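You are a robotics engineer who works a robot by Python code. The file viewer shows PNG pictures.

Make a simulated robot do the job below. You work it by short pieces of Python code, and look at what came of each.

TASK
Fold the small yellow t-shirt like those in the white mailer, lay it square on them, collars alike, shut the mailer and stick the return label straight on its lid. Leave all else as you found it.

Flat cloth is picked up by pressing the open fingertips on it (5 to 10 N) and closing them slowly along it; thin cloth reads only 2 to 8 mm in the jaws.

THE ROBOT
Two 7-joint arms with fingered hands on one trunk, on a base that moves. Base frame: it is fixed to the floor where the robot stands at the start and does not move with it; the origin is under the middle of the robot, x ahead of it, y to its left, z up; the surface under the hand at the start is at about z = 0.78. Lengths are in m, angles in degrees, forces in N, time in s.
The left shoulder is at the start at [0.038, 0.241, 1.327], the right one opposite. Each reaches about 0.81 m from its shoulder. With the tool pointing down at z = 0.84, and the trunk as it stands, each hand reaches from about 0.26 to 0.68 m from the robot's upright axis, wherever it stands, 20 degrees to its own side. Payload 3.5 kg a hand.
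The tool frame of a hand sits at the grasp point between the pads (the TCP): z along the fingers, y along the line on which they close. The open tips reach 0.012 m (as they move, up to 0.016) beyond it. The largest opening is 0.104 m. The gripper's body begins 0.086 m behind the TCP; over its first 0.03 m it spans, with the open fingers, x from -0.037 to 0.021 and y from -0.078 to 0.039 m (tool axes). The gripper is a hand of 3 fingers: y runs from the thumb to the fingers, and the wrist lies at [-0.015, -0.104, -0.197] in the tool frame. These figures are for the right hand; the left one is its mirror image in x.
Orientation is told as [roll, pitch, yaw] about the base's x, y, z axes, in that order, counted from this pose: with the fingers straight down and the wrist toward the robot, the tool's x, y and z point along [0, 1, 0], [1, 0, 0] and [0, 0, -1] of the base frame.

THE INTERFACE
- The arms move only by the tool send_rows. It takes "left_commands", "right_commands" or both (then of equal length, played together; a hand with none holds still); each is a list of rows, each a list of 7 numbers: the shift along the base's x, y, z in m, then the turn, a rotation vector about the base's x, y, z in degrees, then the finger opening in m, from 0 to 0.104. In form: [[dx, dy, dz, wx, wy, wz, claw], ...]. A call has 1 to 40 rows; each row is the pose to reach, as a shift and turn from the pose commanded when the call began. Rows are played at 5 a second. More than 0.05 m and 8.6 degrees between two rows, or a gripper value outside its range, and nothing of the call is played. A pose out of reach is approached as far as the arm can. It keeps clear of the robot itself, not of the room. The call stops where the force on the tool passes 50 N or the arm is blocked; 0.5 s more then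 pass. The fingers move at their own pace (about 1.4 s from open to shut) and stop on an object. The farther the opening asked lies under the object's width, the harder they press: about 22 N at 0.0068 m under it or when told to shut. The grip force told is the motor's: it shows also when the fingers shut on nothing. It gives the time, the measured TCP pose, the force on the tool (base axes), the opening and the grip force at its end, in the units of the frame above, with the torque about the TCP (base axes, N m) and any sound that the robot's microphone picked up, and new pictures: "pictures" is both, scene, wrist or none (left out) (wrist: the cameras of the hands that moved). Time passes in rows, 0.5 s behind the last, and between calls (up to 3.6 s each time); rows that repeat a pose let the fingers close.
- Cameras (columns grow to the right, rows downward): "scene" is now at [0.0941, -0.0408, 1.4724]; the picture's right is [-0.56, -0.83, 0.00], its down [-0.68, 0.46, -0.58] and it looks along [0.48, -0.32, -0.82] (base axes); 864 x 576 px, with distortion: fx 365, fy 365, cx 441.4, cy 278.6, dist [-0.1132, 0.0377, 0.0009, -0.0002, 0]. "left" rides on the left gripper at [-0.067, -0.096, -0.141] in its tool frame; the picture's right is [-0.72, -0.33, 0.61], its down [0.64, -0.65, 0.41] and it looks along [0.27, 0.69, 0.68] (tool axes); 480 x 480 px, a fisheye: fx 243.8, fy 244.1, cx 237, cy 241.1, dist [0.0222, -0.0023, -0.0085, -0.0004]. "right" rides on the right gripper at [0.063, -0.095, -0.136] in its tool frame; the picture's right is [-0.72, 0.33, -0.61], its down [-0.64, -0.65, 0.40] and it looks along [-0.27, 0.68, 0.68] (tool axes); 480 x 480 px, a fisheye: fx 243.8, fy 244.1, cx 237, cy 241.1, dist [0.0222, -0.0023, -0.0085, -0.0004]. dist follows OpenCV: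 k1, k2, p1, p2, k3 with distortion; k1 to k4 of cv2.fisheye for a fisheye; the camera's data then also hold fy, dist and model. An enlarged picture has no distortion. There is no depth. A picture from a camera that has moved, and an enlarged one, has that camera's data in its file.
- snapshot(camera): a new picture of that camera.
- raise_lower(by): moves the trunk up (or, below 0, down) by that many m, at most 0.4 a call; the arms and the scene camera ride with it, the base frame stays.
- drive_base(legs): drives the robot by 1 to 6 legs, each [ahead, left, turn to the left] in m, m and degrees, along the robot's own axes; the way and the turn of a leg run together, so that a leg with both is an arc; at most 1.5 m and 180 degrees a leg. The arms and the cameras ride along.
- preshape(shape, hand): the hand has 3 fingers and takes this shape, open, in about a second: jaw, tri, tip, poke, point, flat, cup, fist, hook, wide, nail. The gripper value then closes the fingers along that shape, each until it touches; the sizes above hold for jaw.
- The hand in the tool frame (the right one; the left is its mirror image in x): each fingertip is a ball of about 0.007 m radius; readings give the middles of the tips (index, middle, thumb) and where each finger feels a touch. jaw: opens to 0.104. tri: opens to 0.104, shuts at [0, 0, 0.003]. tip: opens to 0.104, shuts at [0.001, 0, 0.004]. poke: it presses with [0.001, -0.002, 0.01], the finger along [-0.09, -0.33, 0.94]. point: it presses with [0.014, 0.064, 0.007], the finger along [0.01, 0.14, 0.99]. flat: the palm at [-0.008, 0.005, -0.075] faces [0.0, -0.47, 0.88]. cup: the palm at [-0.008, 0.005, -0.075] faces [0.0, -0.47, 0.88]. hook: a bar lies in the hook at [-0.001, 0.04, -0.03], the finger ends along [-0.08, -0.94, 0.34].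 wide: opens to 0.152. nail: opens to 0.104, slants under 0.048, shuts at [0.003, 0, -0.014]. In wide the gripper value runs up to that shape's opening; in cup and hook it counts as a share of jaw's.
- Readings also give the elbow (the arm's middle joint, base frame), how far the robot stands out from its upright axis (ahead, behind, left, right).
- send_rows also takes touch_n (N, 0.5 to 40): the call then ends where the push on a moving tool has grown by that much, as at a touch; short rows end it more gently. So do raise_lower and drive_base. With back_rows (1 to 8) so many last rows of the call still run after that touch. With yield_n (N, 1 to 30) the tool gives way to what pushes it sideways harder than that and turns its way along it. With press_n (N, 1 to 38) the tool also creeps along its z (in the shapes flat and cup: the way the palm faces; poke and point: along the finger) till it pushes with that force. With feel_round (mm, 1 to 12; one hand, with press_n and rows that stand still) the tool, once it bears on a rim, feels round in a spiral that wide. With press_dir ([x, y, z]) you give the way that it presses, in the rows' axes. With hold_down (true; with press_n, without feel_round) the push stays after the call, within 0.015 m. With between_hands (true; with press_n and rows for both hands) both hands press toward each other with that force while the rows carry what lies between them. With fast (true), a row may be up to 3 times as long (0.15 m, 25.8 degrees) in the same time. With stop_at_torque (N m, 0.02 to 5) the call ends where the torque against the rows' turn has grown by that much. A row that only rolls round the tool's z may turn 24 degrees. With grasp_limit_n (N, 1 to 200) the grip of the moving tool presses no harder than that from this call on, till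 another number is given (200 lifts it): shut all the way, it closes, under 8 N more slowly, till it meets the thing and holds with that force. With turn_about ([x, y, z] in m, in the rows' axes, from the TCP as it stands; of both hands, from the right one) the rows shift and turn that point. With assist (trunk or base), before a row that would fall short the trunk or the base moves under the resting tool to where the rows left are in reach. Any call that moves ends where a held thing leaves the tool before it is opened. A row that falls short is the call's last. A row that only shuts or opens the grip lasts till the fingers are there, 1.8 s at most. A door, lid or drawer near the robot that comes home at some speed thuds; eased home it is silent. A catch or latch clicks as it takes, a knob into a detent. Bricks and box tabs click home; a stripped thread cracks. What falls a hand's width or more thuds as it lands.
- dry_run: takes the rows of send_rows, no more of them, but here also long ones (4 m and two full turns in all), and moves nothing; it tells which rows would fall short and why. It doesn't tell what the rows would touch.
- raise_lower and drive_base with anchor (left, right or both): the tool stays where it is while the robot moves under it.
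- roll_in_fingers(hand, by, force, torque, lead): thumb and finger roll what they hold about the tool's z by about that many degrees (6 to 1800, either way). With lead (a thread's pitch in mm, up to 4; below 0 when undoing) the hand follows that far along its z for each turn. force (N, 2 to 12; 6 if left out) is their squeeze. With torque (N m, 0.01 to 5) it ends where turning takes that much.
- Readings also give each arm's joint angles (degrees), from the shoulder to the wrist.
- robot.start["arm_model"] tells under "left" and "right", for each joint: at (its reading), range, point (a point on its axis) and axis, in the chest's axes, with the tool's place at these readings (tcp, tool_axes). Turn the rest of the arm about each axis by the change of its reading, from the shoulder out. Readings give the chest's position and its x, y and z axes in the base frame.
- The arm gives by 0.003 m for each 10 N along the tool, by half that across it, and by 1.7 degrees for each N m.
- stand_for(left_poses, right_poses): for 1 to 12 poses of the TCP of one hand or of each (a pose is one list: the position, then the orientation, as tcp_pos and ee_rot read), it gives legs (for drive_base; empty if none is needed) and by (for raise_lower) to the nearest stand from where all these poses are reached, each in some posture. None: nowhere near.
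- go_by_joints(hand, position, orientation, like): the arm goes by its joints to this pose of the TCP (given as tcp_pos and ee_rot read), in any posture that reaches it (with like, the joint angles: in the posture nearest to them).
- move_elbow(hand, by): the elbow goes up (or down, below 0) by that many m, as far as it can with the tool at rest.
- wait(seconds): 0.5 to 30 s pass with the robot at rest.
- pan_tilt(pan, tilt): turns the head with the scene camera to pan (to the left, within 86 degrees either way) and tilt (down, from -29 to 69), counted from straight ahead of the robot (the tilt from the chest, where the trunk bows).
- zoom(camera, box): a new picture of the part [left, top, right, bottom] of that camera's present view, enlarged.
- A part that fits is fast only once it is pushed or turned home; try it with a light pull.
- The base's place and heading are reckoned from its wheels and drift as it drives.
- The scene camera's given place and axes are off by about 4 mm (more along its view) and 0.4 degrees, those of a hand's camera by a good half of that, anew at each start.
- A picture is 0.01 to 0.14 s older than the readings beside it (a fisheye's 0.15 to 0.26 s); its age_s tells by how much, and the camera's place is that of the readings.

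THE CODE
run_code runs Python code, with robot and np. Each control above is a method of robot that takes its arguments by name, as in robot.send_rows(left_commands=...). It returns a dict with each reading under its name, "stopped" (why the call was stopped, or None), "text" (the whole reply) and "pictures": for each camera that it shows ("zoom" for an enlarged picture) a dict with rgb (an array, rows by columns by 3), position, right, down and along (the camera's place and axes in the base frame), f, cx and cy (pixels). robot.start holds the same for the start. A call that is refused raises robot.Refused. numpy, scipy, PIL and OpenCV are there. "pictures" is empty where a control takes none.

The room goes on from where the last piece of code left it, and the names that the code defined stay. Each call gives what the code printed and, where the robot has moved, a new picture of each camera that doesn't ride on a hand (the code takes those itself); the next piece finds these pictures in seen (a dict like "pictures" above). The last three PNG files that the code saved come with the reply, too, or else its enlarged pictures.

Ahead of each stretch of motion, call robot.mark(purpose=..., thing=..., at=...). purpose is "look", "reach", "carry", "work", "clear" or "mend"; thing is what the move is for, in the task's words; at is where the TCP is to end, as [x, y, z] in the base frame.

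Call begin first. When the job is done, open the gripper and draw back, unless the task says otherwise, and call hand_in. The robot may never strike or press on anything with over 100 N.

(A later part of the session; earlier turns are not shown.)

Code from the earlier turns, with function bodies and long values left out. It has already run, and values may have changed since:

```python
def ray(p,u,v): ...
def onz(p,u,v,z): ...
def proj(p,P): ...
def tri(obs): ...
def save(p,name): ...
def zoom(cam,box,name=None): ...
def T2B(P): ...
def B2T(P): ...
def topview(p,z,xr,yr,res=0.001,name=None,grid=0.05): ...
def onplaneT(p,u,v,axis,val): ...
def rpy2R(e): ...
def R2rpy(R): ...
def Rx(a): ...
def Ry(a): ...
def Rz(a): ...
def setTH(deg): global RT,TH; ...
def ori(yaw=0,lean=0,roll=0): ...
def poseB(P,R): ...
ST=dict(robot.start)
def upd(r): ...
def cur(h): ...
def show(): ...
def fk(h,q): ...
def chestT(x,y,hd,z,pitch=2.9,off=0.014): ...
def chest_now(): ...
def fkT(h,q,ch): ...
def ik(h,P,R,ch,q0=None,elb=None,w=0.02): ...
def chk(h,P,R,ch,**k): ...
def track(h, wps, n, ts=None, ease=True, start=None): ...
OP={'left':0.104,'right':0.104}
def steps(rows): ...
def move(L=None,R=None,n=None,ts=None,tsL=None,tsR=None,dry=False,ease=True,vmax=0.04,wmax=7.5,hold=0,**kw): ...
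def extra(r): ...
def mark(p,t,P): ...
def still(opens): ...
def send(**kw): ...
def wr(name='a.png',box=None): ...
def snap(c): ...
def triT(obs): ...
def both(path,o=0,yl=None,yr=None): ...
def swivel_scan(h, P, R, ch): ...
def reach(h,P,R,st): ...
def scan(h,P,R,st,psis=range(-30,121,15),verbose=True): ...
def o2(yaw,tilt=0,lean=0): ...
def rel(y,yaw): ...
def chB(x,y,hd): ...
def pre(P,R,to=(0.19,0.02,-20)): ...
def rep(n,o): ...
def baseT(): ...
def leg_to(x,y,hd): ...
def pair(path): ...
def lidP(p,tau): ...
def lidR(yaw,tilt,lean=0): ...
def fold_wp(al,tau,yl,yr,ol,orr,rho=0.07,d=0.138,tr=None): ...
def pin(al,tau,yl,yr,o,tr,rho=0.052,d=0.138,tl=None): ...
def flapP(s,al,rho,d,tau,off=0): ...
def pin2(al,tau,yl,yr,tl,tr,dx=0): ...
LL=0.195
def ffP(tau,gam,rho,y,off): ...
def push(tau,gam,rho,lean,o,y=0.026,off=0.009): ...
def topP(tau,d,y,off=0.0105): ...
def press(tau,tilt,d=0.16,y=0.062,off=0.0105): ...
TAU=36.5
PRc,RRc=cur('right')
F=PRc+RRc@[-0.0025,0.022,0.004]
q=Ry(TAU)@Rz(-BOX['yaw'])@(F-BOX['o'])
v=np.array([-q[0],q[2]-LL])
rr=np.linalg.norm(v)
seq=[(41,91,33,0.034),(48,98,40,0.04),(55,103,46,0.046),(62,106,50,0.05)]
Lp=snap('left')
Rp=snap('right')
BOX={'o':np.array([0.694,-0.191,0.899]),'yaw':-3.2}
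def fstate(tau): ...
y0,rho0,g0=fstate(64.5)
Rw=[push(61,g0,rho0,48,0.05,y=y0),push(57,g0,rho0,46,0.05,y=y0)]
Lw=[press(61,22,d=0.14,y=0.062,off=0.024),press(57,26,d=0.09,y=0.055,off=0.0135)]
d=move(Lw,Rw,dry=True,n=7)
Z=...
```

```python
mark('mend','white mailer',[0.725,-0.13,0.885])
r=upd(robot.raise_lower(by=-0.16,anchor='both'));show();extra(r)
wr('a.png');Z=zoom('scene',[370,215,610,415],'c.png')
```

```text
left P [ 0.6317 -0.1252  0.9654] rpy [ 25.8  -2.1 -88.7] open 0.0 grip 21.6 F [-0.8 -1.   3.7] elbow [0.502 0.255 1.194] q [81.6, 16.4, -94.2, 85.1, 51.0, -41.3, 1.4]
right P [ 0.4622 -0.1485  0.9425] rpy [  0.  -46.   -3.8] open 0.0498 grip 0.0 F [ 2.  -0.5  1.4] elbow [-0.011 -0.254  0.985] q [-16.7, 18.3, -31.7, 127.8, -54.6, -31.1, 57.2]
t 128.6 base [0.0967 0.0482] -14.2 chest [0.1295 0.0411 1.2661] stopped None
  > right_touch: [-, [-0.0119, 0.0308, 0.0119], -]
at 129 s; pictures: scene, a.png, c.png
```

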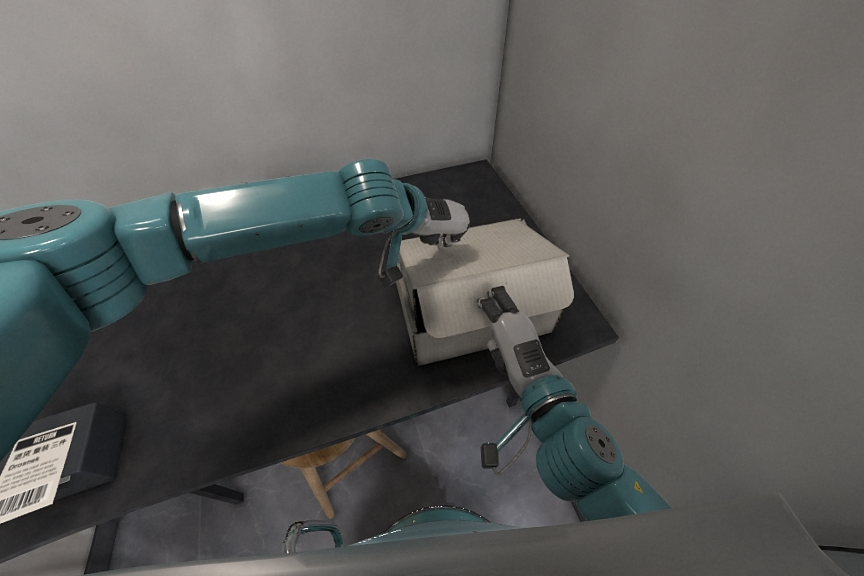

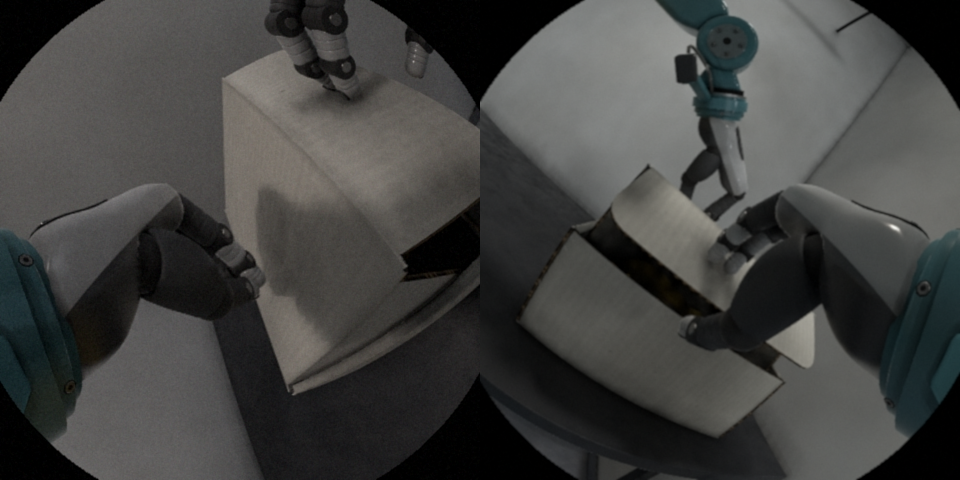

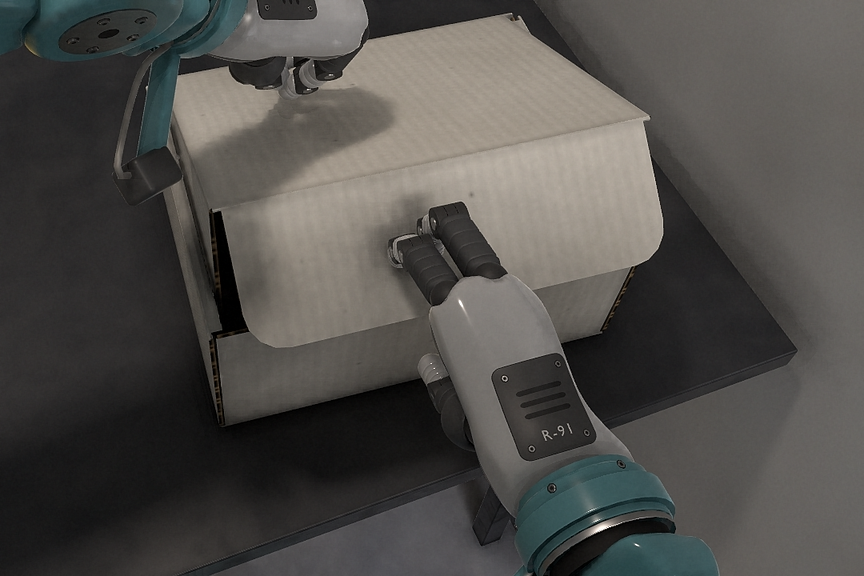

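```python
Lp=snap('left');Rp=snap('right')
FLb=onplaneT(Z,221,427,2,0.778);FRb=onplaneT(Z,601,334,2,0.778)
print('FLbot',FLb,triT([(Z,221,427),(Rp,36,320)]),'FRbot',FRb,triT([(Z,601,334),(Rp,238,437)]))
print('FL',triT([(Z,210,333),(Rp,92,225)]))
print('crease L',triT([(Z,208,209),(Lp,402,281),(Rp,168,165)]),'crease R',triT([(Z,650,118),(Lp,222,78)]))
print('BR',onplaneT(Z,520,15,2,0.899),'BL',onplaneT(Lp,293,394,2,0.899))
print('corner L',triT([(Z,258,341),(Rp,131,214)]),'corner R',triT([(Z,655,252),(Rp,328,365)]))
print(np.degrees(np.arctan2(FLb[0]-FRb[0],FLb[1]-FRb[1])))
```

```text
FLbot [ 0.5081 -0.041   0.778 ] (array([ 0.5064, -0.0412,  0.7825]), array([0.0006, 0.0006])) FRbot [ 0.4866 -0.3167  0.778 ] (array([ 0.4848, -0.3128,  0.7844]), array([0.0011, 0.0011]))
FL (array([ 0.5095, -0.0405,  0.9002]), array([0.0012, 0.0012]))
crease L (array([ 0.5385, -0.0538,  0.9801]), array([0.0012, 0.0013, 0.001 ])) crease R (array([ 0.5151, -0.3083,  0.9836]), array([0.0014, 0.0014]))
BR [ 0.6916 -0.3341  0.899 ] BL [ 0.7135 -0.0566  0.899 ]
corner L (array([ 0.4775, -0.0615,  0.9346]), array([0.0006, 0.0006])) corner R (array([ 0.4577, -0.2891,  0.9371]), array([0.002, 0.002]))
4.465668240374302
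at 129 s; pictures: none, as the robot has not moved
```

```python
BOX={'o':np.array([0.701,-0.195,0.899]),'yaw':-4.5}
y0,rho0,g0=fstate(64.6);print(y0,rho0,g0)
RH=Ry(-19)@ori(-68)
def hook(dx,z=0.888,y=0.058): 
    p=lidP([dx,y,0],0);p[2]=z;return p
Lw=[([0.69,-0.13,0.945],Ry(-22)@ori(-76),0),(hook(0.031,0.912),RH,0),(hook(0.028),RH,0),(hook(0.018),RH,0)]
print([w[0] for w in Lw])
d=move(Lw,None,dry=True,n=10)
if 'every row' in d['text']:
    mark('mend','white mailer',Lw[-1][0])
    r=move(Lw,None,n=10,ts=[0.35,0.62,0.8,1])
    wr('a.png');Z=zoom('scene',[370,190,610,400],'c.png');zoom('left',[190,230,330,370],'b.png')
```

```text
0.025413391042033336 0.04412461851745706 63.156330003042015
[[0.69, -0.13, 0.945], array([ 0.7365, -0.1396,  0.912 ]), array([ 0.7335, -0.1394,  0.888 ]), array([ 0.7235, -0.1386,  0.888 ])]
10 rows every row is in reach
left fingertips at the last pose, as now bent (base frame): [[0.422, -0.6, 0.883], [0.439, -0.604, 0.888], [0.431, -0.597, 0.887]]
10 rows
left P [ 0.7251 -0.1383  0.889 ] rpy [ 17.8  -7.  -69.2] open 0.0 grip 21.9 F [ 4.2 -1.2  5. ] elbow [0.472 0.174 1.15 ] q [72.4, 0.2, -88.5, 41.8, 61.0, -28.2, -7.8]
right P [ 0.462  -0.148   0.9421] rpy [  0.1 -45.9  -3.8] open 0.0498 grip 0.1 F [0.6 1.1 1. ] elbow [-0.012 -0.254  0.985] q [-16.8, 18.2, -31.7, 127.7, -54.7, -31.0, 57.3]
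t 131.0 base [0.0967 0.0482] -14.2 chest [0.1296 0.0412 1.2661] stopped None
  > left_touch: [-, -, [-0.0074, -0.0133, -0.0143]]
  > right_touch: [-, [-0.01, 0.0291, 0.012], -]
  > left joints allow a turn about the tool's z of: [0.0, 0.0]
at 131 s; pictures: scene, a.png, c.png, b.png
```

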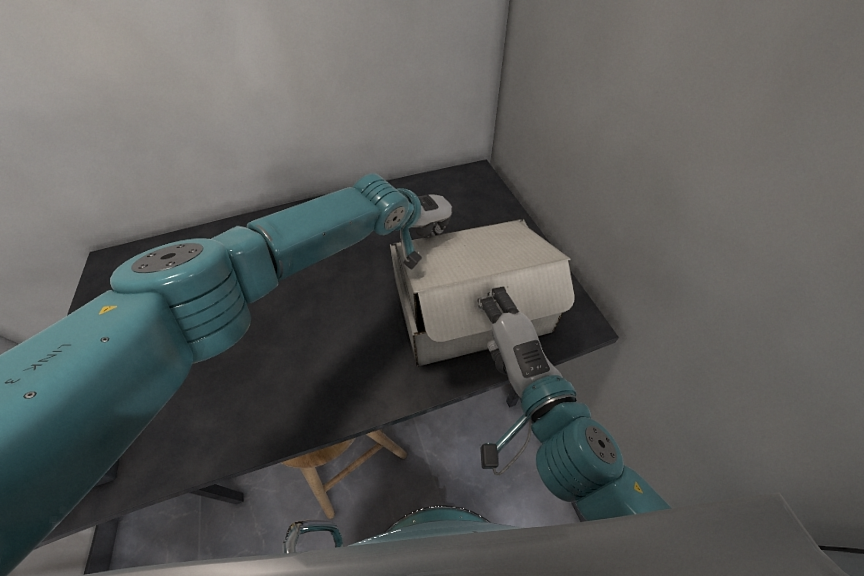

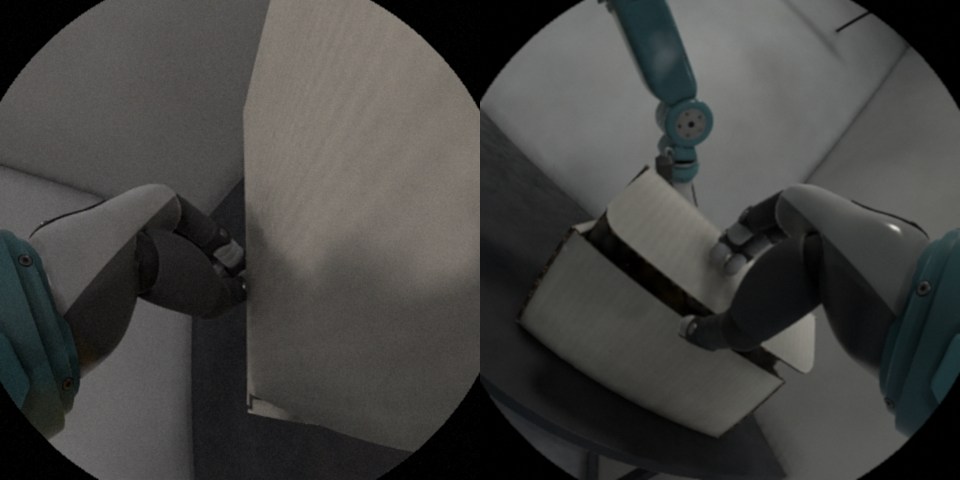

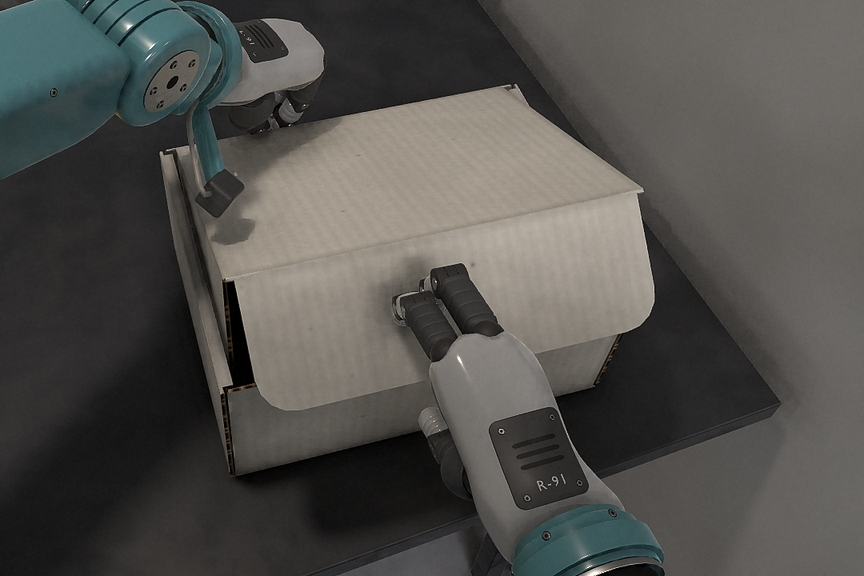

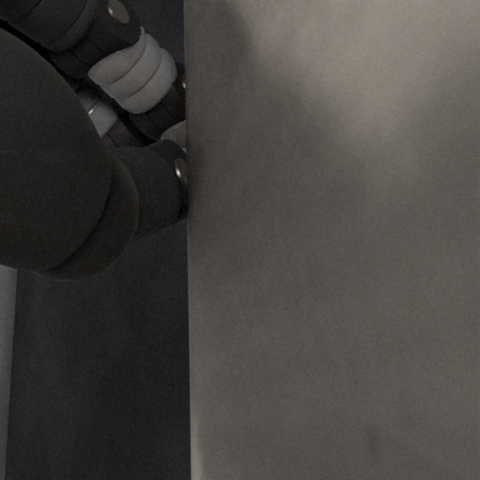

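```python
Lp=snap('left');Rp=snap('right')
FLb=onplaneT(Z,234,476,2,0.778);FRb=onplaneT(Z,594,387,2,0.778);print(FLb,FRb)
cL=triT([(Z,221,280),(Rp,168,166)]);print('crease L',cL,'BL',triT([(Z,160,152),(Lp,248,412)]))
print('corner L',triT([(Z,268,403),(Rp,129,220)]),'corner R',triT([(Z,645,320),(Rp,326,370)]))
print('crease R',onplaneT(Z,644,190,1,-0.3085))
```

```text
[ 0.5077 -0.0429  0.778 ] [ 0.487  -0.3172  0.778 ]
crease L (array([ 0.5302, -0.0541,  0.9788]), array([0.0013, 0.0013])) BL (array([ 0.7097, -0.0556,  0.9021]), array([0.0008, 0.0008]))
corner L (array([ 0.4744, -0.062 ,  0.9304]), array([0.0014, 0.0014])) corner R (array([ 0.4542, -0.2881,  0.9317]), array([0.0024, 0.0024]))
crease R [ 0.5094 -0.3085  0.9799]
at 131 s; pictures: none, as the robot has not moved
```

```python
BOX={'o':np.array([0.699,-0.195,0.899]),'yaw':-4.4}
y0,rho0,g0=fstate(65.5);print(y0,rho0,g0)
PLc,RLc=cur('left');Rw=[];Lw=[]
for dx,t,g,l in[(-0.007,64.6,76,47),(-0.014,63.5,86,49),(-0.020,62.3,96,51)]:
    BOX['o']=np.array([0.699+dx,-0.195,0.899])
    Rw.append(push(t,g,rho0,l,0.05,y=y0));Lw.append((PLc+[dx,0,0],RLc,0))
print([w[0] for w in Rw])
d=move(Lw,Rw,dry=True,n=8)
if 'every row' in d['text']:
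    mark('work','white mailer',Rw[-1][0])
    r=move(Lw,Rw,n=8,ts=[0.35,0.7,1])
    wr('a.png');Z=zoom('scene',[370,190,610,400],'c.png');Rz_=zoom('right',[60,130,230,290],'b.png')
```

```text
0.02643614428229783 0.04020369358951829 62.3647027330828
[array([ 0.4615, -0.1482,  0.9366]), array([ 0.4612, -0.1488,  0.9344]), array([ 0.4627, -0.1493,  0.9333])]
8 rows every row is in reach
left fingertips at the last pose, as now bent (base frame): [[0.408, -0.586, 0.883], [0.425, -0.59, 0.888], [0.417, -0.585, 0.887]]
right fingertips at the last pose, as now bent (base frame): [[0.253, -0.44, 0.956], [0.241, -0.451, 0.954], [0.222, -0.413, 0.905]]
8 rows
left P [ 0.7069 -0.1377  0.8917] rpy [ 17.9  -7.  -69.1] open 0.0 grip 22.2 F [ 8.7 -1.2  9.9] elbow [0.479 0.193 1.151] q [73.3, 4.0, -91.5, 51.9, 52.6, -30.5, 4.8]
right P [ 0.462  -0.148   0.9339] rpy [  0.4 -51.1  -4.5] open 0.0492 grip 0.1 F [-3.2  0.4  1.5] elbow [-0.028 -0.218  0.985] q [-21.6, 11.7, -26.4, 122.9, -74.2, -19.4, 72.1]
t 133.2 base [0.0967 0.0482] -14.2 chest [0.1295 0.0414 1.2646] stopped None
  > left_touch: [[-0.0143, 0.0102, -0.012], -, [-0.0054, -0.0125, -0.0141]]
  > right_touch: [[0.0096, 0.032, 0.0119], [-0.008, 0.0308, 0.0115], -]
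  > left joints allow a turn about the tool's z of: [0.0, -80.0]
  > right joints allow a turn about the tool's z of: [20.0, -290.0]
at 133 s; pictures: scene, a.png, c.png, b.png
```

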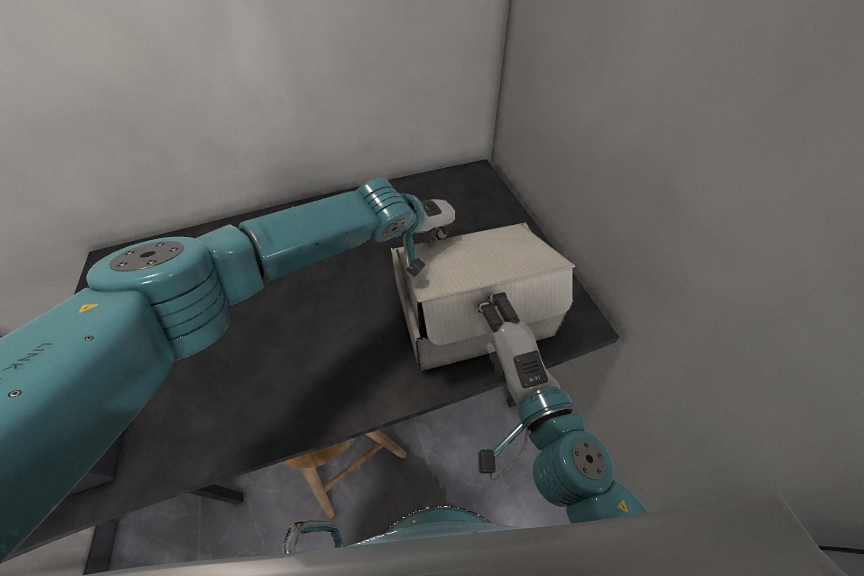

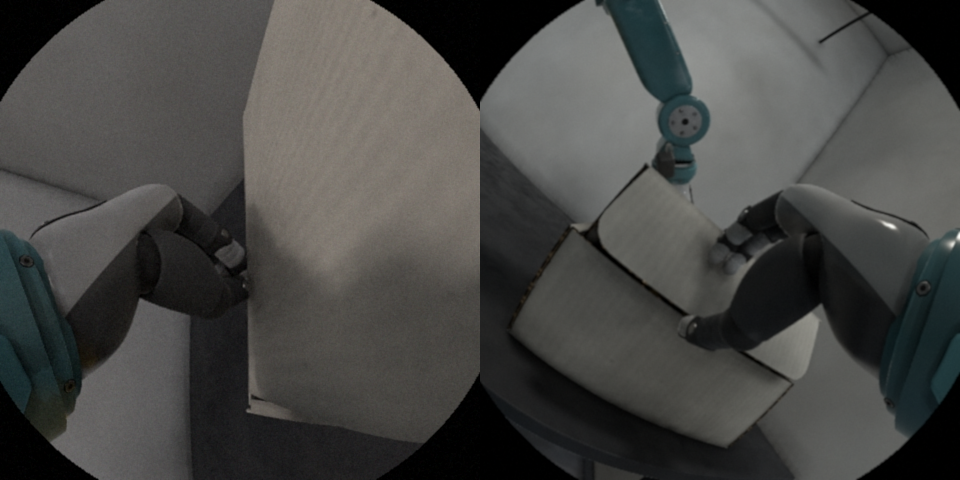

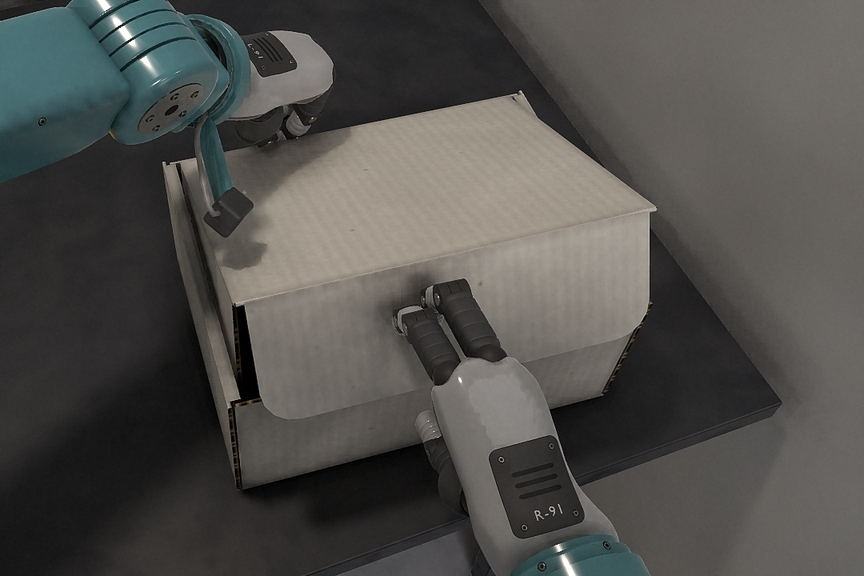

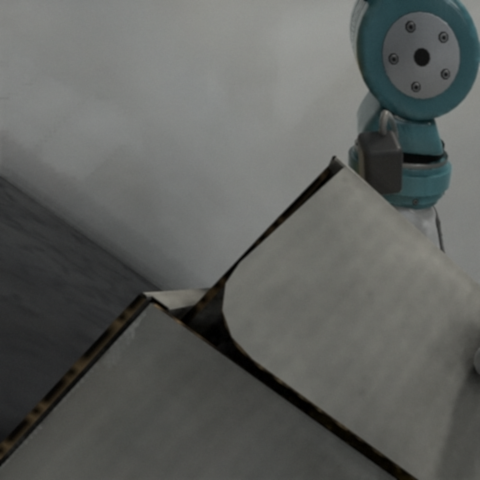

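```python
Lp=snap('left');Rp=snap('right')
Z2_=zoom('scene',[405,290,465,375],'a.png');Rz2=zoom('right',[250,300,350,400],'b.png');Z3_=zoom('scene',[535,255,595,345],'c.png')
FLb=onplaneT(Z,241,490,2,0.778);FRb=onplaneT(Z,602,397,2,0.778);print(FLb,FRb)
print('FL',triT([(Z,230,402),(Rz_,143,293)]))
print('crease L',triT([(Z,232,302),(Rz_,334,158)]),'BL',triT([(Z,163,163),(Lp,248,412)]))
print('crease R',onplaneT(Z,657,209,1,-0.3085))
```

```text
[ 0.4957 -0.0443  0.778 ] [ 0.4772 -0.3178  0.778 ]
FL (array([ 0.4978, -0.0423,  0.8988]), array([0.0017, 0.0017]))
crease L (array([ 0.5154, -0.0541,  0.9751]), array([0.0004, 0.0004])) BL (array([ 0.6966, -0.0545,  0.9026]), array([0.0005, 0.0005]))
crease R [ 0.495  -0.3085  0.9774]
at 133 s; pictures: a.png, b.png, c.png
```

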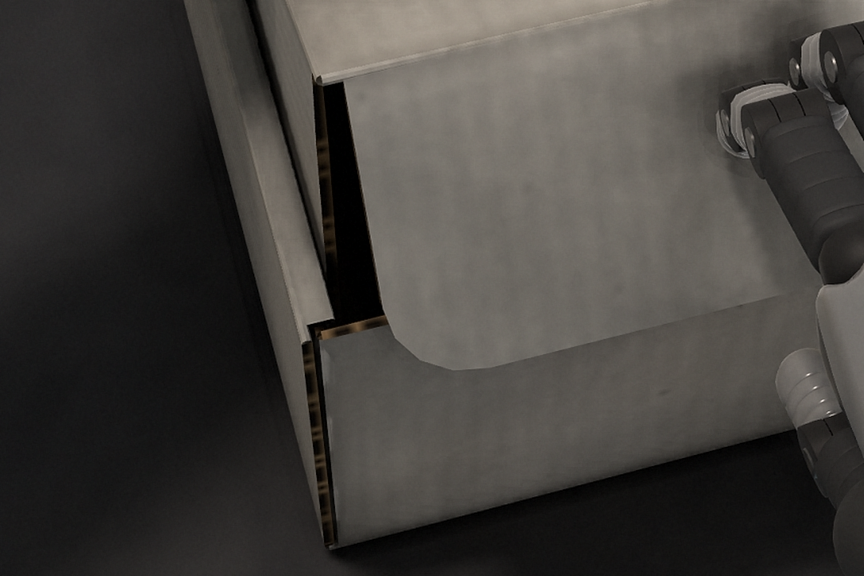

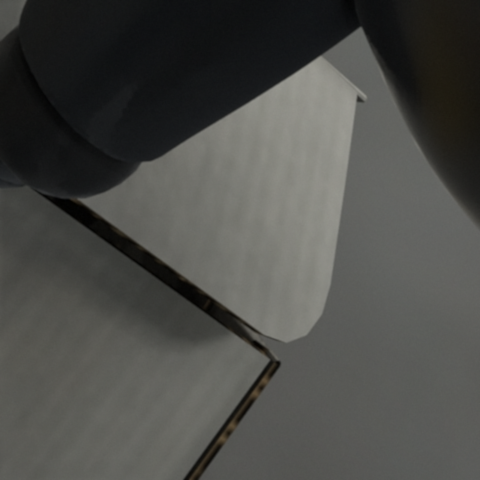

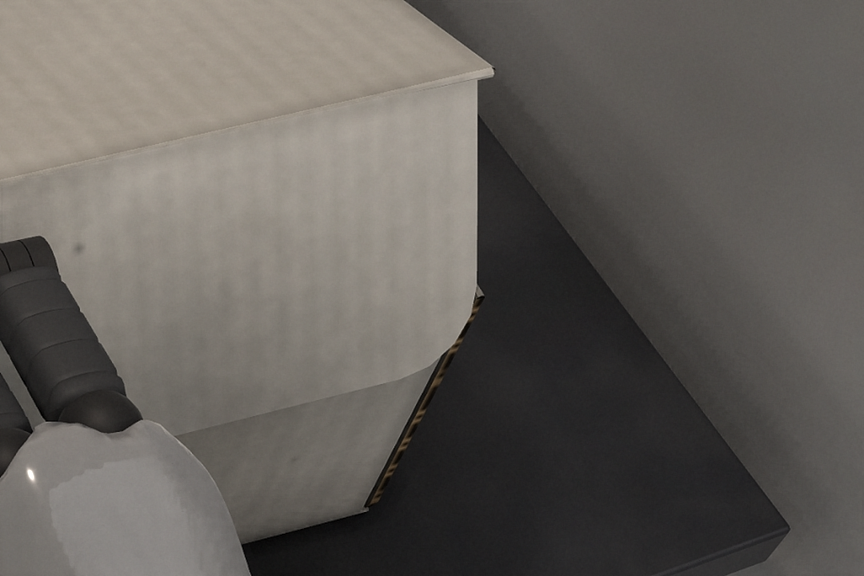

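```python
def plane(p,a,b):
    n=np.cross(B2T(ray(p,*a)),B2T(ray(p,*b)));n/=np.linalg.norm(n);return n,n@B2T(p['position'])
def lineY(pl1,pl2,y):
    A=np.array([pl1[0],pl2[0],[0,1,0]]);return np.linalg.solve(A,[pl1[1],pl2[1],y])
e1=plane(Z2_,(490,368),(780,296));e2=plane(Rz_,(262,367),(417,478))
print('edge',lineY(e1,e2,-0.09),lineY(e1,e2,-0.15))
w1=plane(Z2_,(326,339),(385,325));w2=plane(Rz_,(152,303),(392,478))
print('wall top outer',lineY(w1,w2,-0.05),lineY(w1,w2,-0.15))
c1=plane(Z,(250,300),(640,212));c2=plane(Rz_,(345,167),(478,290))
print('crease',lineY(c1,c2,-0.07),lineY(c1,c2,-0.15))
PRc,RRc=cur('right');print([PRc+RRc@np.array(t) for t in ST['right_fingertips']])
```

```text
edge [ 0.4689 -0.09    0.9073] [ 0.4646 -0.15    0.908 ]
wall top outer [ 0.4938 -0.05    0.8982] [ 0.4867 -0.15    0.8978]
crease [ 0.5132 -0.07    0.975 ] [ 0.5084 -0.15    0.9741]
[array([ 0.4854, -0.1435,  0.9556]), array([ 0.483 , -0.1601,  0.9552]), array([ 0.4428, -0.1471,  0.9061])]
at 133 s; pictures: none, as the robot has not moved
```

```python
BOX={'o':np.array([0.687,-0.193,0.899]),'yaw':-3.9}
def ft(F,T,y=-0.148):
    F=np.array([F[0],y,F[1]]);T=np.array([T[0],y,T[1]]);v=F-T;s=np.linalg.norm(v)
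    lean=np.degrees(np.arctan2(v[2],v[0]));R=lidR(0,0,lean)
    return ((F+T)/2-R@[0,0,0.0035],R,float(s-0.014))
Rw=[ft((0.4845,0.9555),(0.452,0.893)),ft((0.4845,0.9555),(0.469,0.895)),ft((0.4847,0.9565),(0.473,0.906)),ft((0.4852,0.9605),(0.478,0.9215))]
print([(w[0],w[2],np.round(R2rpy(w[1]))) for w in Rw])
d=move(None,Rw,dry=True,n=11,ts=[0.25,0.5,0.72,1],ease=False)
if 'every row' in d['text']:
    mark('mend','white mailer',Rw[-1][0])
    r=move(None,Rw,n=11,ts=[0.25,0.5,0.72,1],ease=False,grasp_limit_n=14)
    wr('a.png');Z=zoom('scene',[370,190,610,400],'c.png');Rz_=zoom('right',[60,130,300,370],'b.png')
```

```text
[(array([ 0.4652, -0.1478,  0.9259]), 0.056445014018026846, array([  0., -63.,  -4.])), (array([ 0.4734, -0.1478,  0.9261]), 0.04845398305952952, array([  0., -76.,  -4.])), (array([ 0.4754, -0.1478,  0.932 ]), 0.03783763111871529, array([  0., -77.,  -4.])), (array([ 0.4782, -0.1478,  0.9416]), 0.025659046887185823, array([  0., -80.,  -4.]))]
11 rows every row is in reach
right fingertips at the last pose, as now bent (base frame): [[0.257, -0.441, 0.97], [0.245, -0.452, 0.971], [0.244, -0.435, 0.907]]
11 rows
left P [ 0.7064 -0.1378  0.8918] rpy [ 17.9  -6.9 -69.1] open 0.0 grip 22.2 F [ 8.1 -0.3  9.5] elbow [0.479 0.192 1.151] q [73.3, 3.9, -91.5, 51.9, 52.6, -30.4, 4.8]
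right P [ 0.4763 -0.1479  0.942 ] rpy [ -0.1 -80.2  -3.6] open 0.0307 grip 14.1 F [-3.   0.4  2.4] elbow [ 0.042 -0.283  0.977] q [-4.3, 22.3, -45.3, 96.2, -131.8, -55.5, 137.0]
t 135.9 base [0.0967 0.0482] -14.2 chest [0.1291 0.0413 1.2648] stopped None
  > left_touch: [[-0.0149, 0.0093, -0.0116], -, [-0.0065, -0.0116, -0.0146]]
  > right_touch: [[0.0092, 0.0242, 0.0109], [-0.0091, 0.022, 0.0111], [-0.0005, -0.0121, -0.0031]]
  > right joints allow a turn about the tool's z of: [70.0, -140.0]
at 136 s; pictures: scene, a.png, c.png, b.png
```

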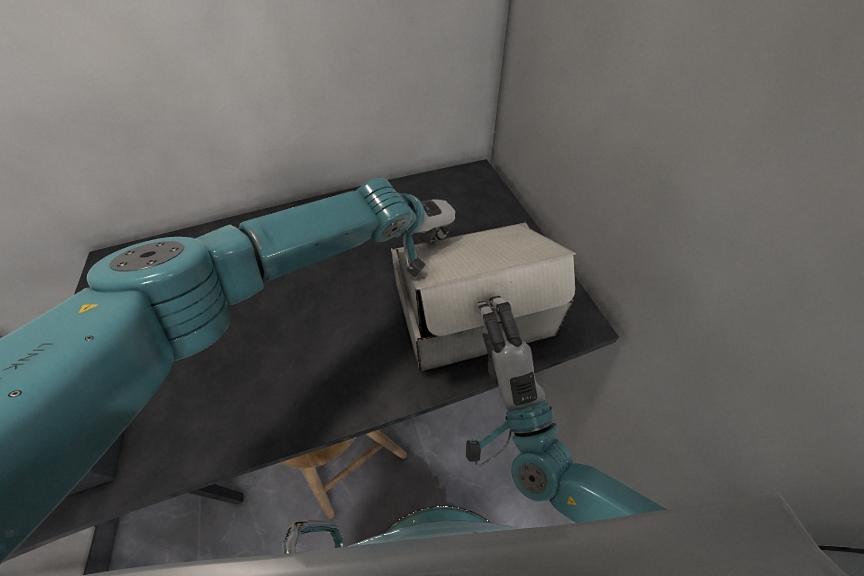

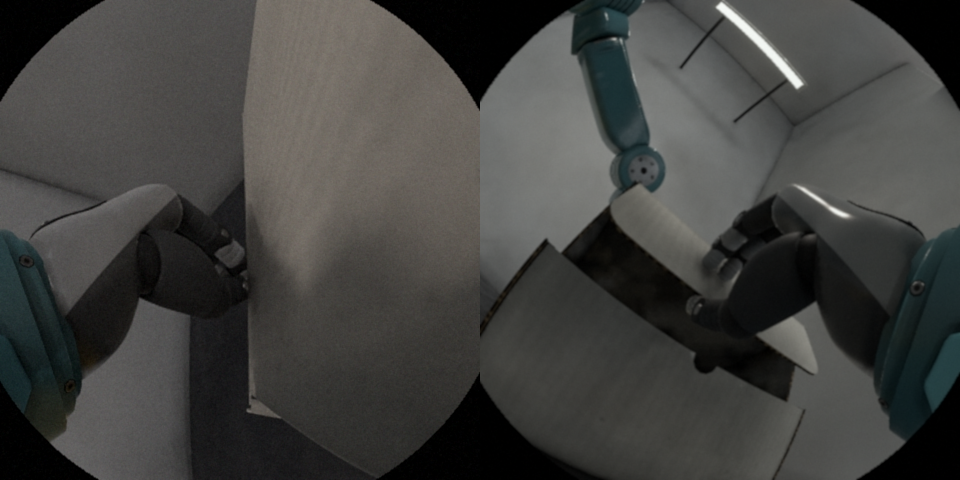

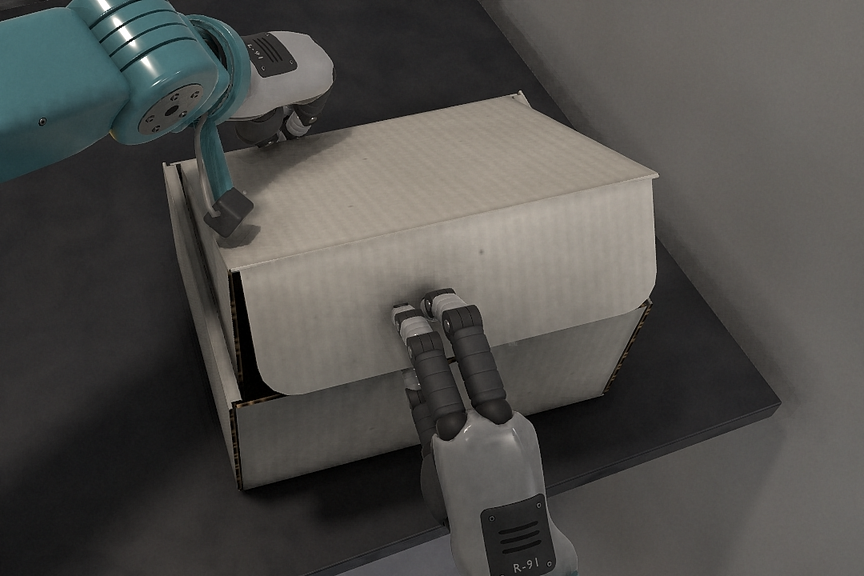

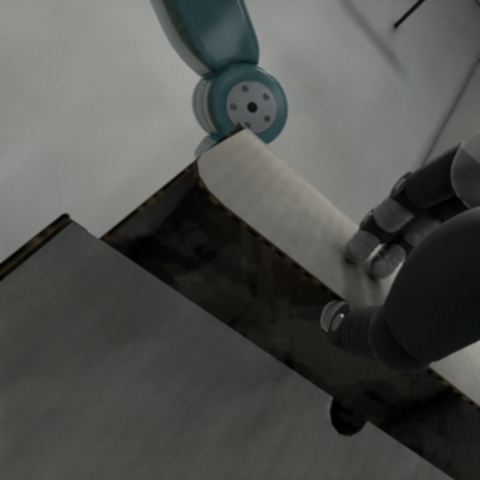

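```python
def meas(e_s,e_r,c_s,c_r,ps,pr):
    e=lineY(plane(ps,*e_s),plane(pr,*e_r),-0.15);c=lineY(plane(ps,*c_s),plane(pr,*c_r),-0.15)
    h=lidP([0,0.043,0],0);tau=np.degrees(np.arctan2(h[0]-c[0],c[2]-h[2]));th=np.degrees(np.arctan2(c[0]-e[0],e[2]-c[2]))
    print('edge',e,'crease',c,'tau %.1f gamma %.1f'%(tau,th-tau),'L',np.hypot(h[0]-c[0],c[2]-h[2]),np.linalg.norm(e-c));return tau
meas(((295,395),(620,314)),((215,196),(335,297)),((245,266),(645,178)),((250,131),(355,222)),Z,Rz_)
PRc,RRc=cur('right');tips=[PRc+RRc@np.array(t) for t in ST['right_fingertips']];print(tips)
```

```text
edge [ 0.4696 -0.15    0.9285] crease [ 0.5157 -0.15    0.9958] tau 60.9 gamma 84.7 L 0.1992872627156198 0.081587968396645
[array([ 0.4832, -0.1425,  0.9634]), array([ 0.4826, -0.1588,  0.9655]), array([ 0.4757, -0.1475,  0.9258])]
at 136 s; pictures: none, as the robot has not moved
```

```python
Rw=[ft((0.4925,0.9595),(0.470,0.917)),ft((0.5005,0.9535),(0.463,0.908))]
print([(w[0],w[2],np.round(R2rpy(w[1]))) for w in Rw])
d=move(None,Rw,dry=True,n=6,ts=[0.5,1],ease=False)
if 'every row' in d['text']:
    mark('work','white mailer',Rw[-1][0])
    r=move(None,Rw,n=6,ts=[0.5,1],ease=False)
    wr('a.png');Z=zoom('scene',[370,190,610,400],'c.png');Rz_=zoom('right',[60,130,300,370],'b.png')
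```

```text
[(array([ 0.4782, -0.1478,  0.9399]), 0.03408846015417836, array([ -0., -62.,  -4.])), (array([ 0.4791, -0.1478,  0.933 ]), 0.04496185207403167, array([  0., -51.,  -4.]))]
6 rows every row is in reach
right fingertips at the last pose, as now bent (base frame): [[0.264, -0.448, 0.947], [0.252, -0.46, 0.948], [0.242, -0.433, 0.918]]
6 rows
left P [ 0.7062 -0.1377  0.8917] rpy [ 17.8  -7.  -69.1] open 0.0 grip 22.2 F [ 6.4 -0.1 10.3] elbow [0.479 0.193 1.151] q [73.3, 4.0, -91.5, 52.0, 52.6, -30.5, 4.9]
right P [ 0.4809 -0.1479  0.9342] rpy [ -0.1 -50.4  -3.8] open 0.0465 grip 0.0 F [-1.8 -0.2  2.2] elbow [-0.01  -0.215  0.977] q [-18.0, 10.4, -26.1, 121.3, -64.8, -19.7, 62.9]
t 137.7 base [0.0967 0.0482] -14.2 chest [0.1296 0.0416 1.2647] stopped None
  > left_touch: [[-0.014, 0.0107, -0.0122], -, [-0.0056, -0.0114, -0.014]]
  > right_touch: [[0.0099, 0.0348, 0.0122], -, -]
  > right joints allow a turn about the tool's z of: [10.0, -300.0]
at 138 s; pictures: scene, a.png, c.png, b.png
```

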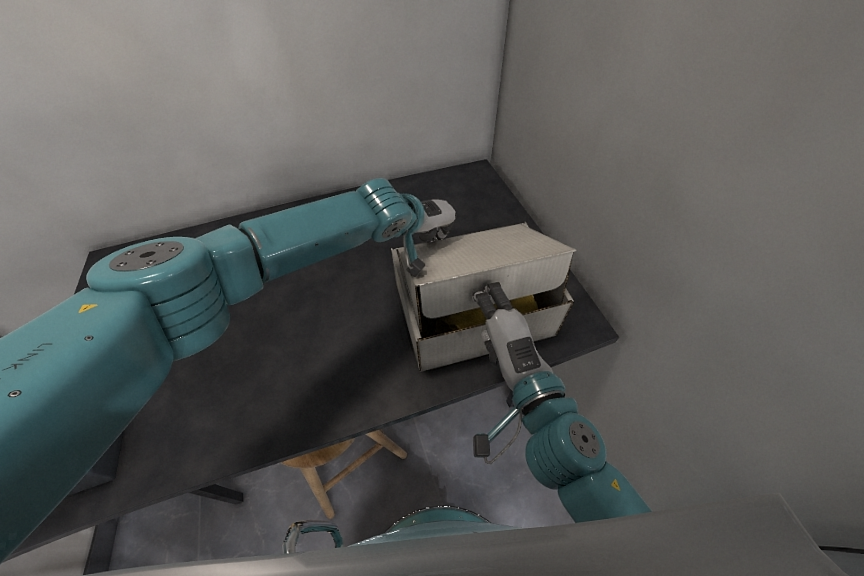

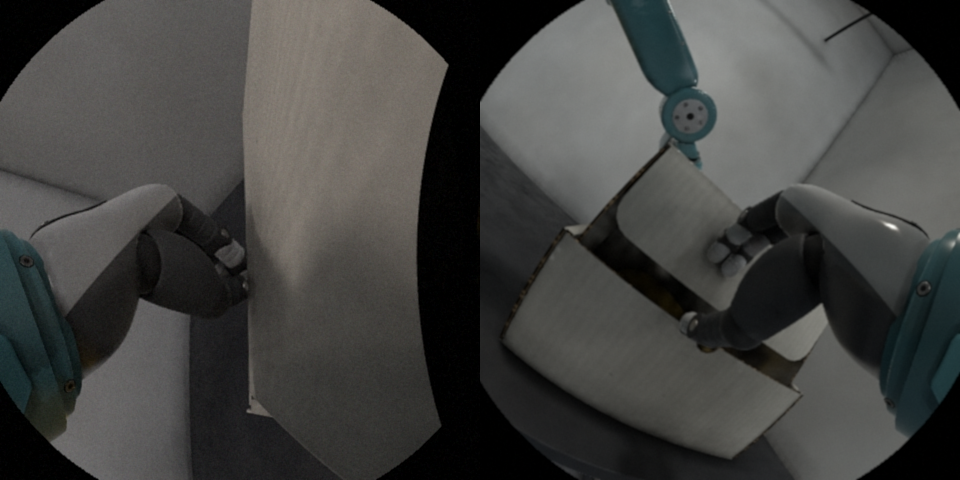

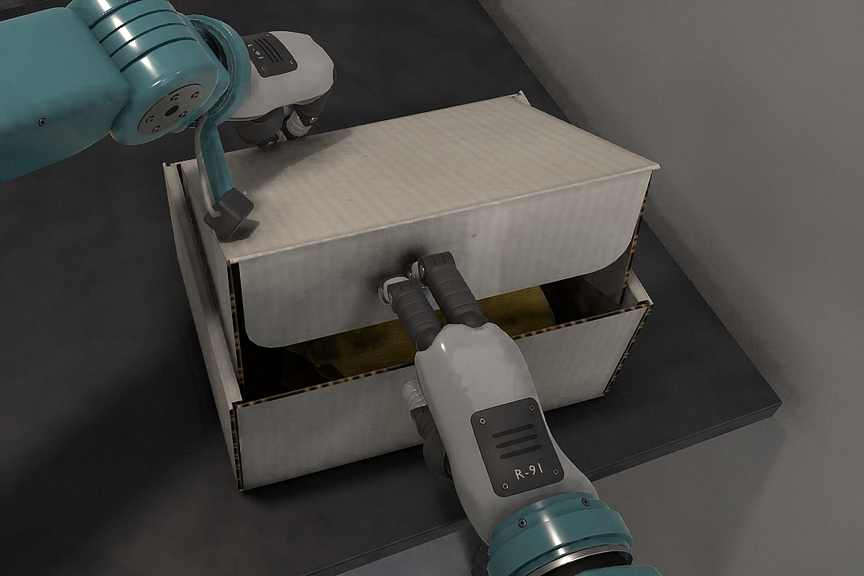

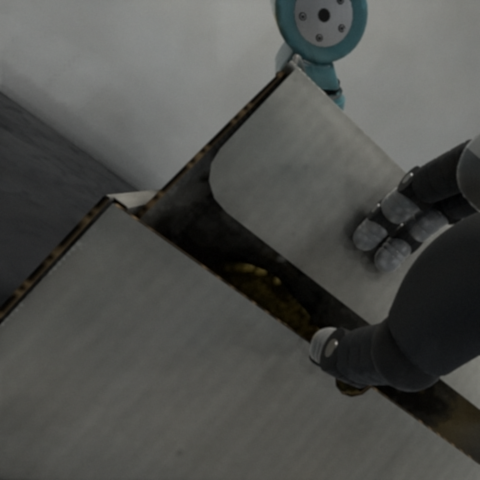

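```python
tau=meas(((275,348),(590,274)),((226,212),(345,305)),((245,258),(648,170)),((305,73),(400,166)),Z,Rz_)
e=lineY(plane(Z,(275,348),(590,274)),plane(Rz_,(226,212),(345,305)),-0.15);h=lidP([0,0.043,0],0)
w=lineY(plane(Z,(245,404),(640,306)),plane(Rz_,(125,212),(305,338)),-0.15)
print('edge radius',np.linalg.norm((e-h)[[0,2]]),'wall outer',w,h[0]-w[0])
PRc,RRc=cur('right');tips=[PRc+RRc@np.array(t) for t in ST['right_fingertips']];print(tips)
```

```text
edge [ 0.508  -0.15    0.9196] crease [ 0.5181 -0.15    0.9999] tau 59.6 gamma 113.3 L 0.1992349840982656 0.08092316825793917
edge radius 0.1830372824597496 wall outer [ 0.4884 -0.15    0.8982] 0.20154393938290888
[array([ 0.505 , -0.1433,  0.9569]), array([ 0.5021, -0.1601,  0.9546]), array([ 0.464 , -0.1466,  0.9093])]
at 138 s; pictures: none, as the robot has not moved
```

```python
def arcF(dt,r=0.1952):
    a=np.radians(17.0-dt);return (0.690-r*np.cos(a),0.899+r*np.sin(a))
def fl(F,lean,s): return ft(F,(F[0]-s*np.cos(np.radians(lean)),F[1]-s*np.sin(np.radians(lean))))
Rw=[fl(arcF(4.5),49,0.0605),fl(arcF(9),48,0.0605),fl(arcF(13),47,0.0605)]
print([(w[0],w[2]) for w in Rw])
d=move(None,Rw,dry=True,n=8)
if 'every row' in d['text']:
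    mark('work','white mailer',Rw[-1][0])
    r=move(None,Rw,n=8)
    wr('a.png');Z=zoom('scene',[370,190,610,400],'c.png');Rz_=zoom('right',[60,130,300,370],'b.png')
```

```text
[(array([ 0.4769, -0.1478,  0.9207]), 0.04650000000000004), (array([ 0.4739, -0.1478,  0.906 ]), 0.0465), (array([ 0.4721, -0.1478,  0.8929]), 0.04650000000000002)]
8 rows every row is in reach
right fingertips at the last pose, as now bent (base frame): [[0.264, -0.448, 0.911], [0.25, -0.458, 0.909], [0.229, -0.42, 0.866]]
8 rows
left P [ 0.7061 -0.1379  0.8917] rpy [ 17.8  -6.9 -69.1] open 0.0 grip 22.3 F [ 5.7  0.3 10.2] elbow [0.479 0.193 1.151] q [73.3, 4.0, -91.5, 52.1, 52.5, -30.6, 5.0]
right P [ 0.4727 -0.1484  0.8912] rpy [  0.  -46.6  -4.3] open 0.0459 grip 0.0 F [0.2 0.1 1.5] elbow [-0.011 -0.221  0.978] q [-18.1, 11.6, -27.2, 115.8, -71.6, -20.5, 72.0]
t 139.8 base [0.0967 0.0482] -14.2 chest [0.1297 0.0414 1.2646] stopped None
  > left_touch: [[-0.0152, 0.0098, -0.0125], -, [-0.0057, -0.0118, -0.0136]]
  > right_touch: [-, [-0.0106, 0.0484, -0.0007], -]
  > right joints allow a turn about the tool's z of: [20.0, -300.0]
at 140 s; pictures: scene, a.png, c.png, b.png
```

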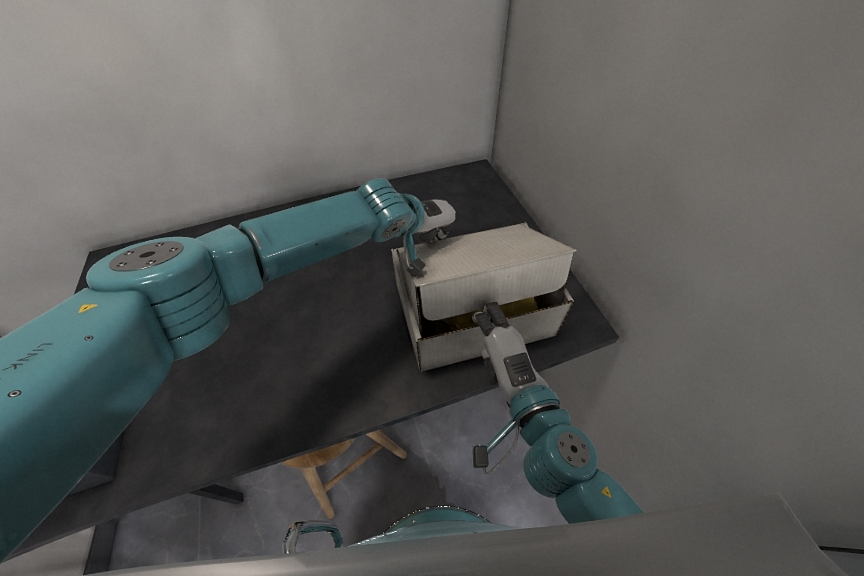

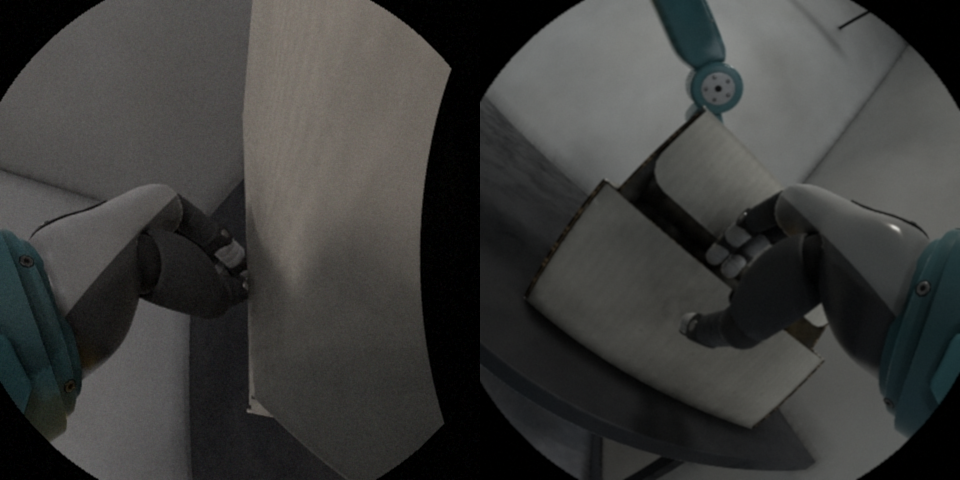

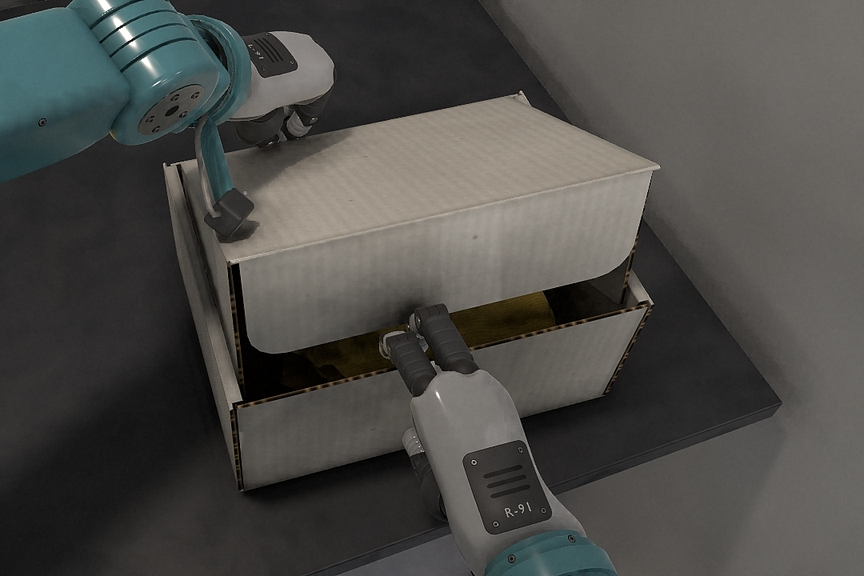

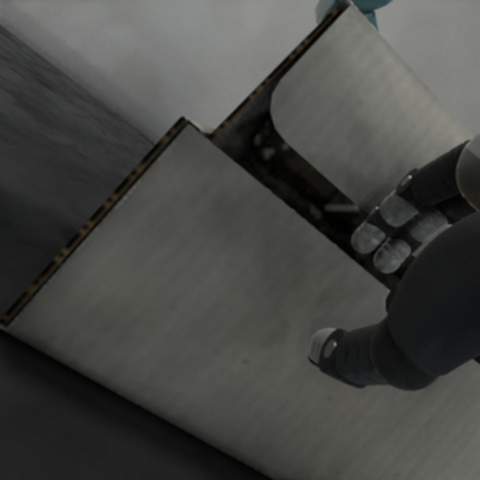

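```python
TAU=59.6
PLc,RLc=cur('left')
def press2(tau,d,y,off,tilt=15,yaw=-74):
    R=Ry(-tilt)@ori(yaw);return (topP(tau,d,y,off)-R@[-0.003,0,0.004],R,0)
Lw=[(PLc+[0.002,0,0.024],RLc,0),press2(TAU,0.06,0.055,0.022,17,-70),press2(TAU,0.135,0.055,0.0135)]
print([w[0] for w in Lw])
d=move(Lw,None,dry=True,n=8)
if 'every row' in d['text']:
    mark('reach','white mailer',Lw[-1][0])
    r=move(Lw,None,n=8)
    wr('a.png');Z=zoom('scene',[370,190,610,400],'c.png');Rz_=zoom('right',[60,100,300,340],'b.png')
```

```text
[array([ 0.7081, -0.1379,  0.9157]), array([ 0.6517, -0.1343,  0.953 ]), array([ 0.5831, -0.1298,  0.9836])]
8 rows every row is in reach
left fingertips at the last pose, as now bent (base frame): [[0.324, -0.495, 0.975], [0.34, -0.502, 0.979], [0.332, -0.495, 0.98]]
8 rows
left P [ 0.5802 -0.1305  0.9799] rpy [ 14.4  -4.  -74.6] open 0.0 grip 21.6 F [ 0.2 -1.2  4. ] elbow [0.5   0.253 1.184] q [79.7, 16.0, -89.0, 94.3, 46.2, -54.1, 23.7]
right P [ 0.473  -0.1487  0.8907] rpy [  0.  -46.5  -4.3] open 0.0446 grip 0.2 F [ 1.1  0.6 -0.1] elbow [-0.01  -0.222  0.978] q [-17.9, 11.9, -27.4, 115.9, -70.9, -20.9, 71.4]
t 141.9 base [0.0967 0.0482] -14.2 chest [0.1298 0.041  1.2637] stopped None
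  > right_touch: [-, [-0.0109, 0.0376, 0.005], -]
  > left joints allow a turn about the tool's z of: [90.0, -130.0]
at 142 s; pictures: scene, a.png, c.png, b.png
```

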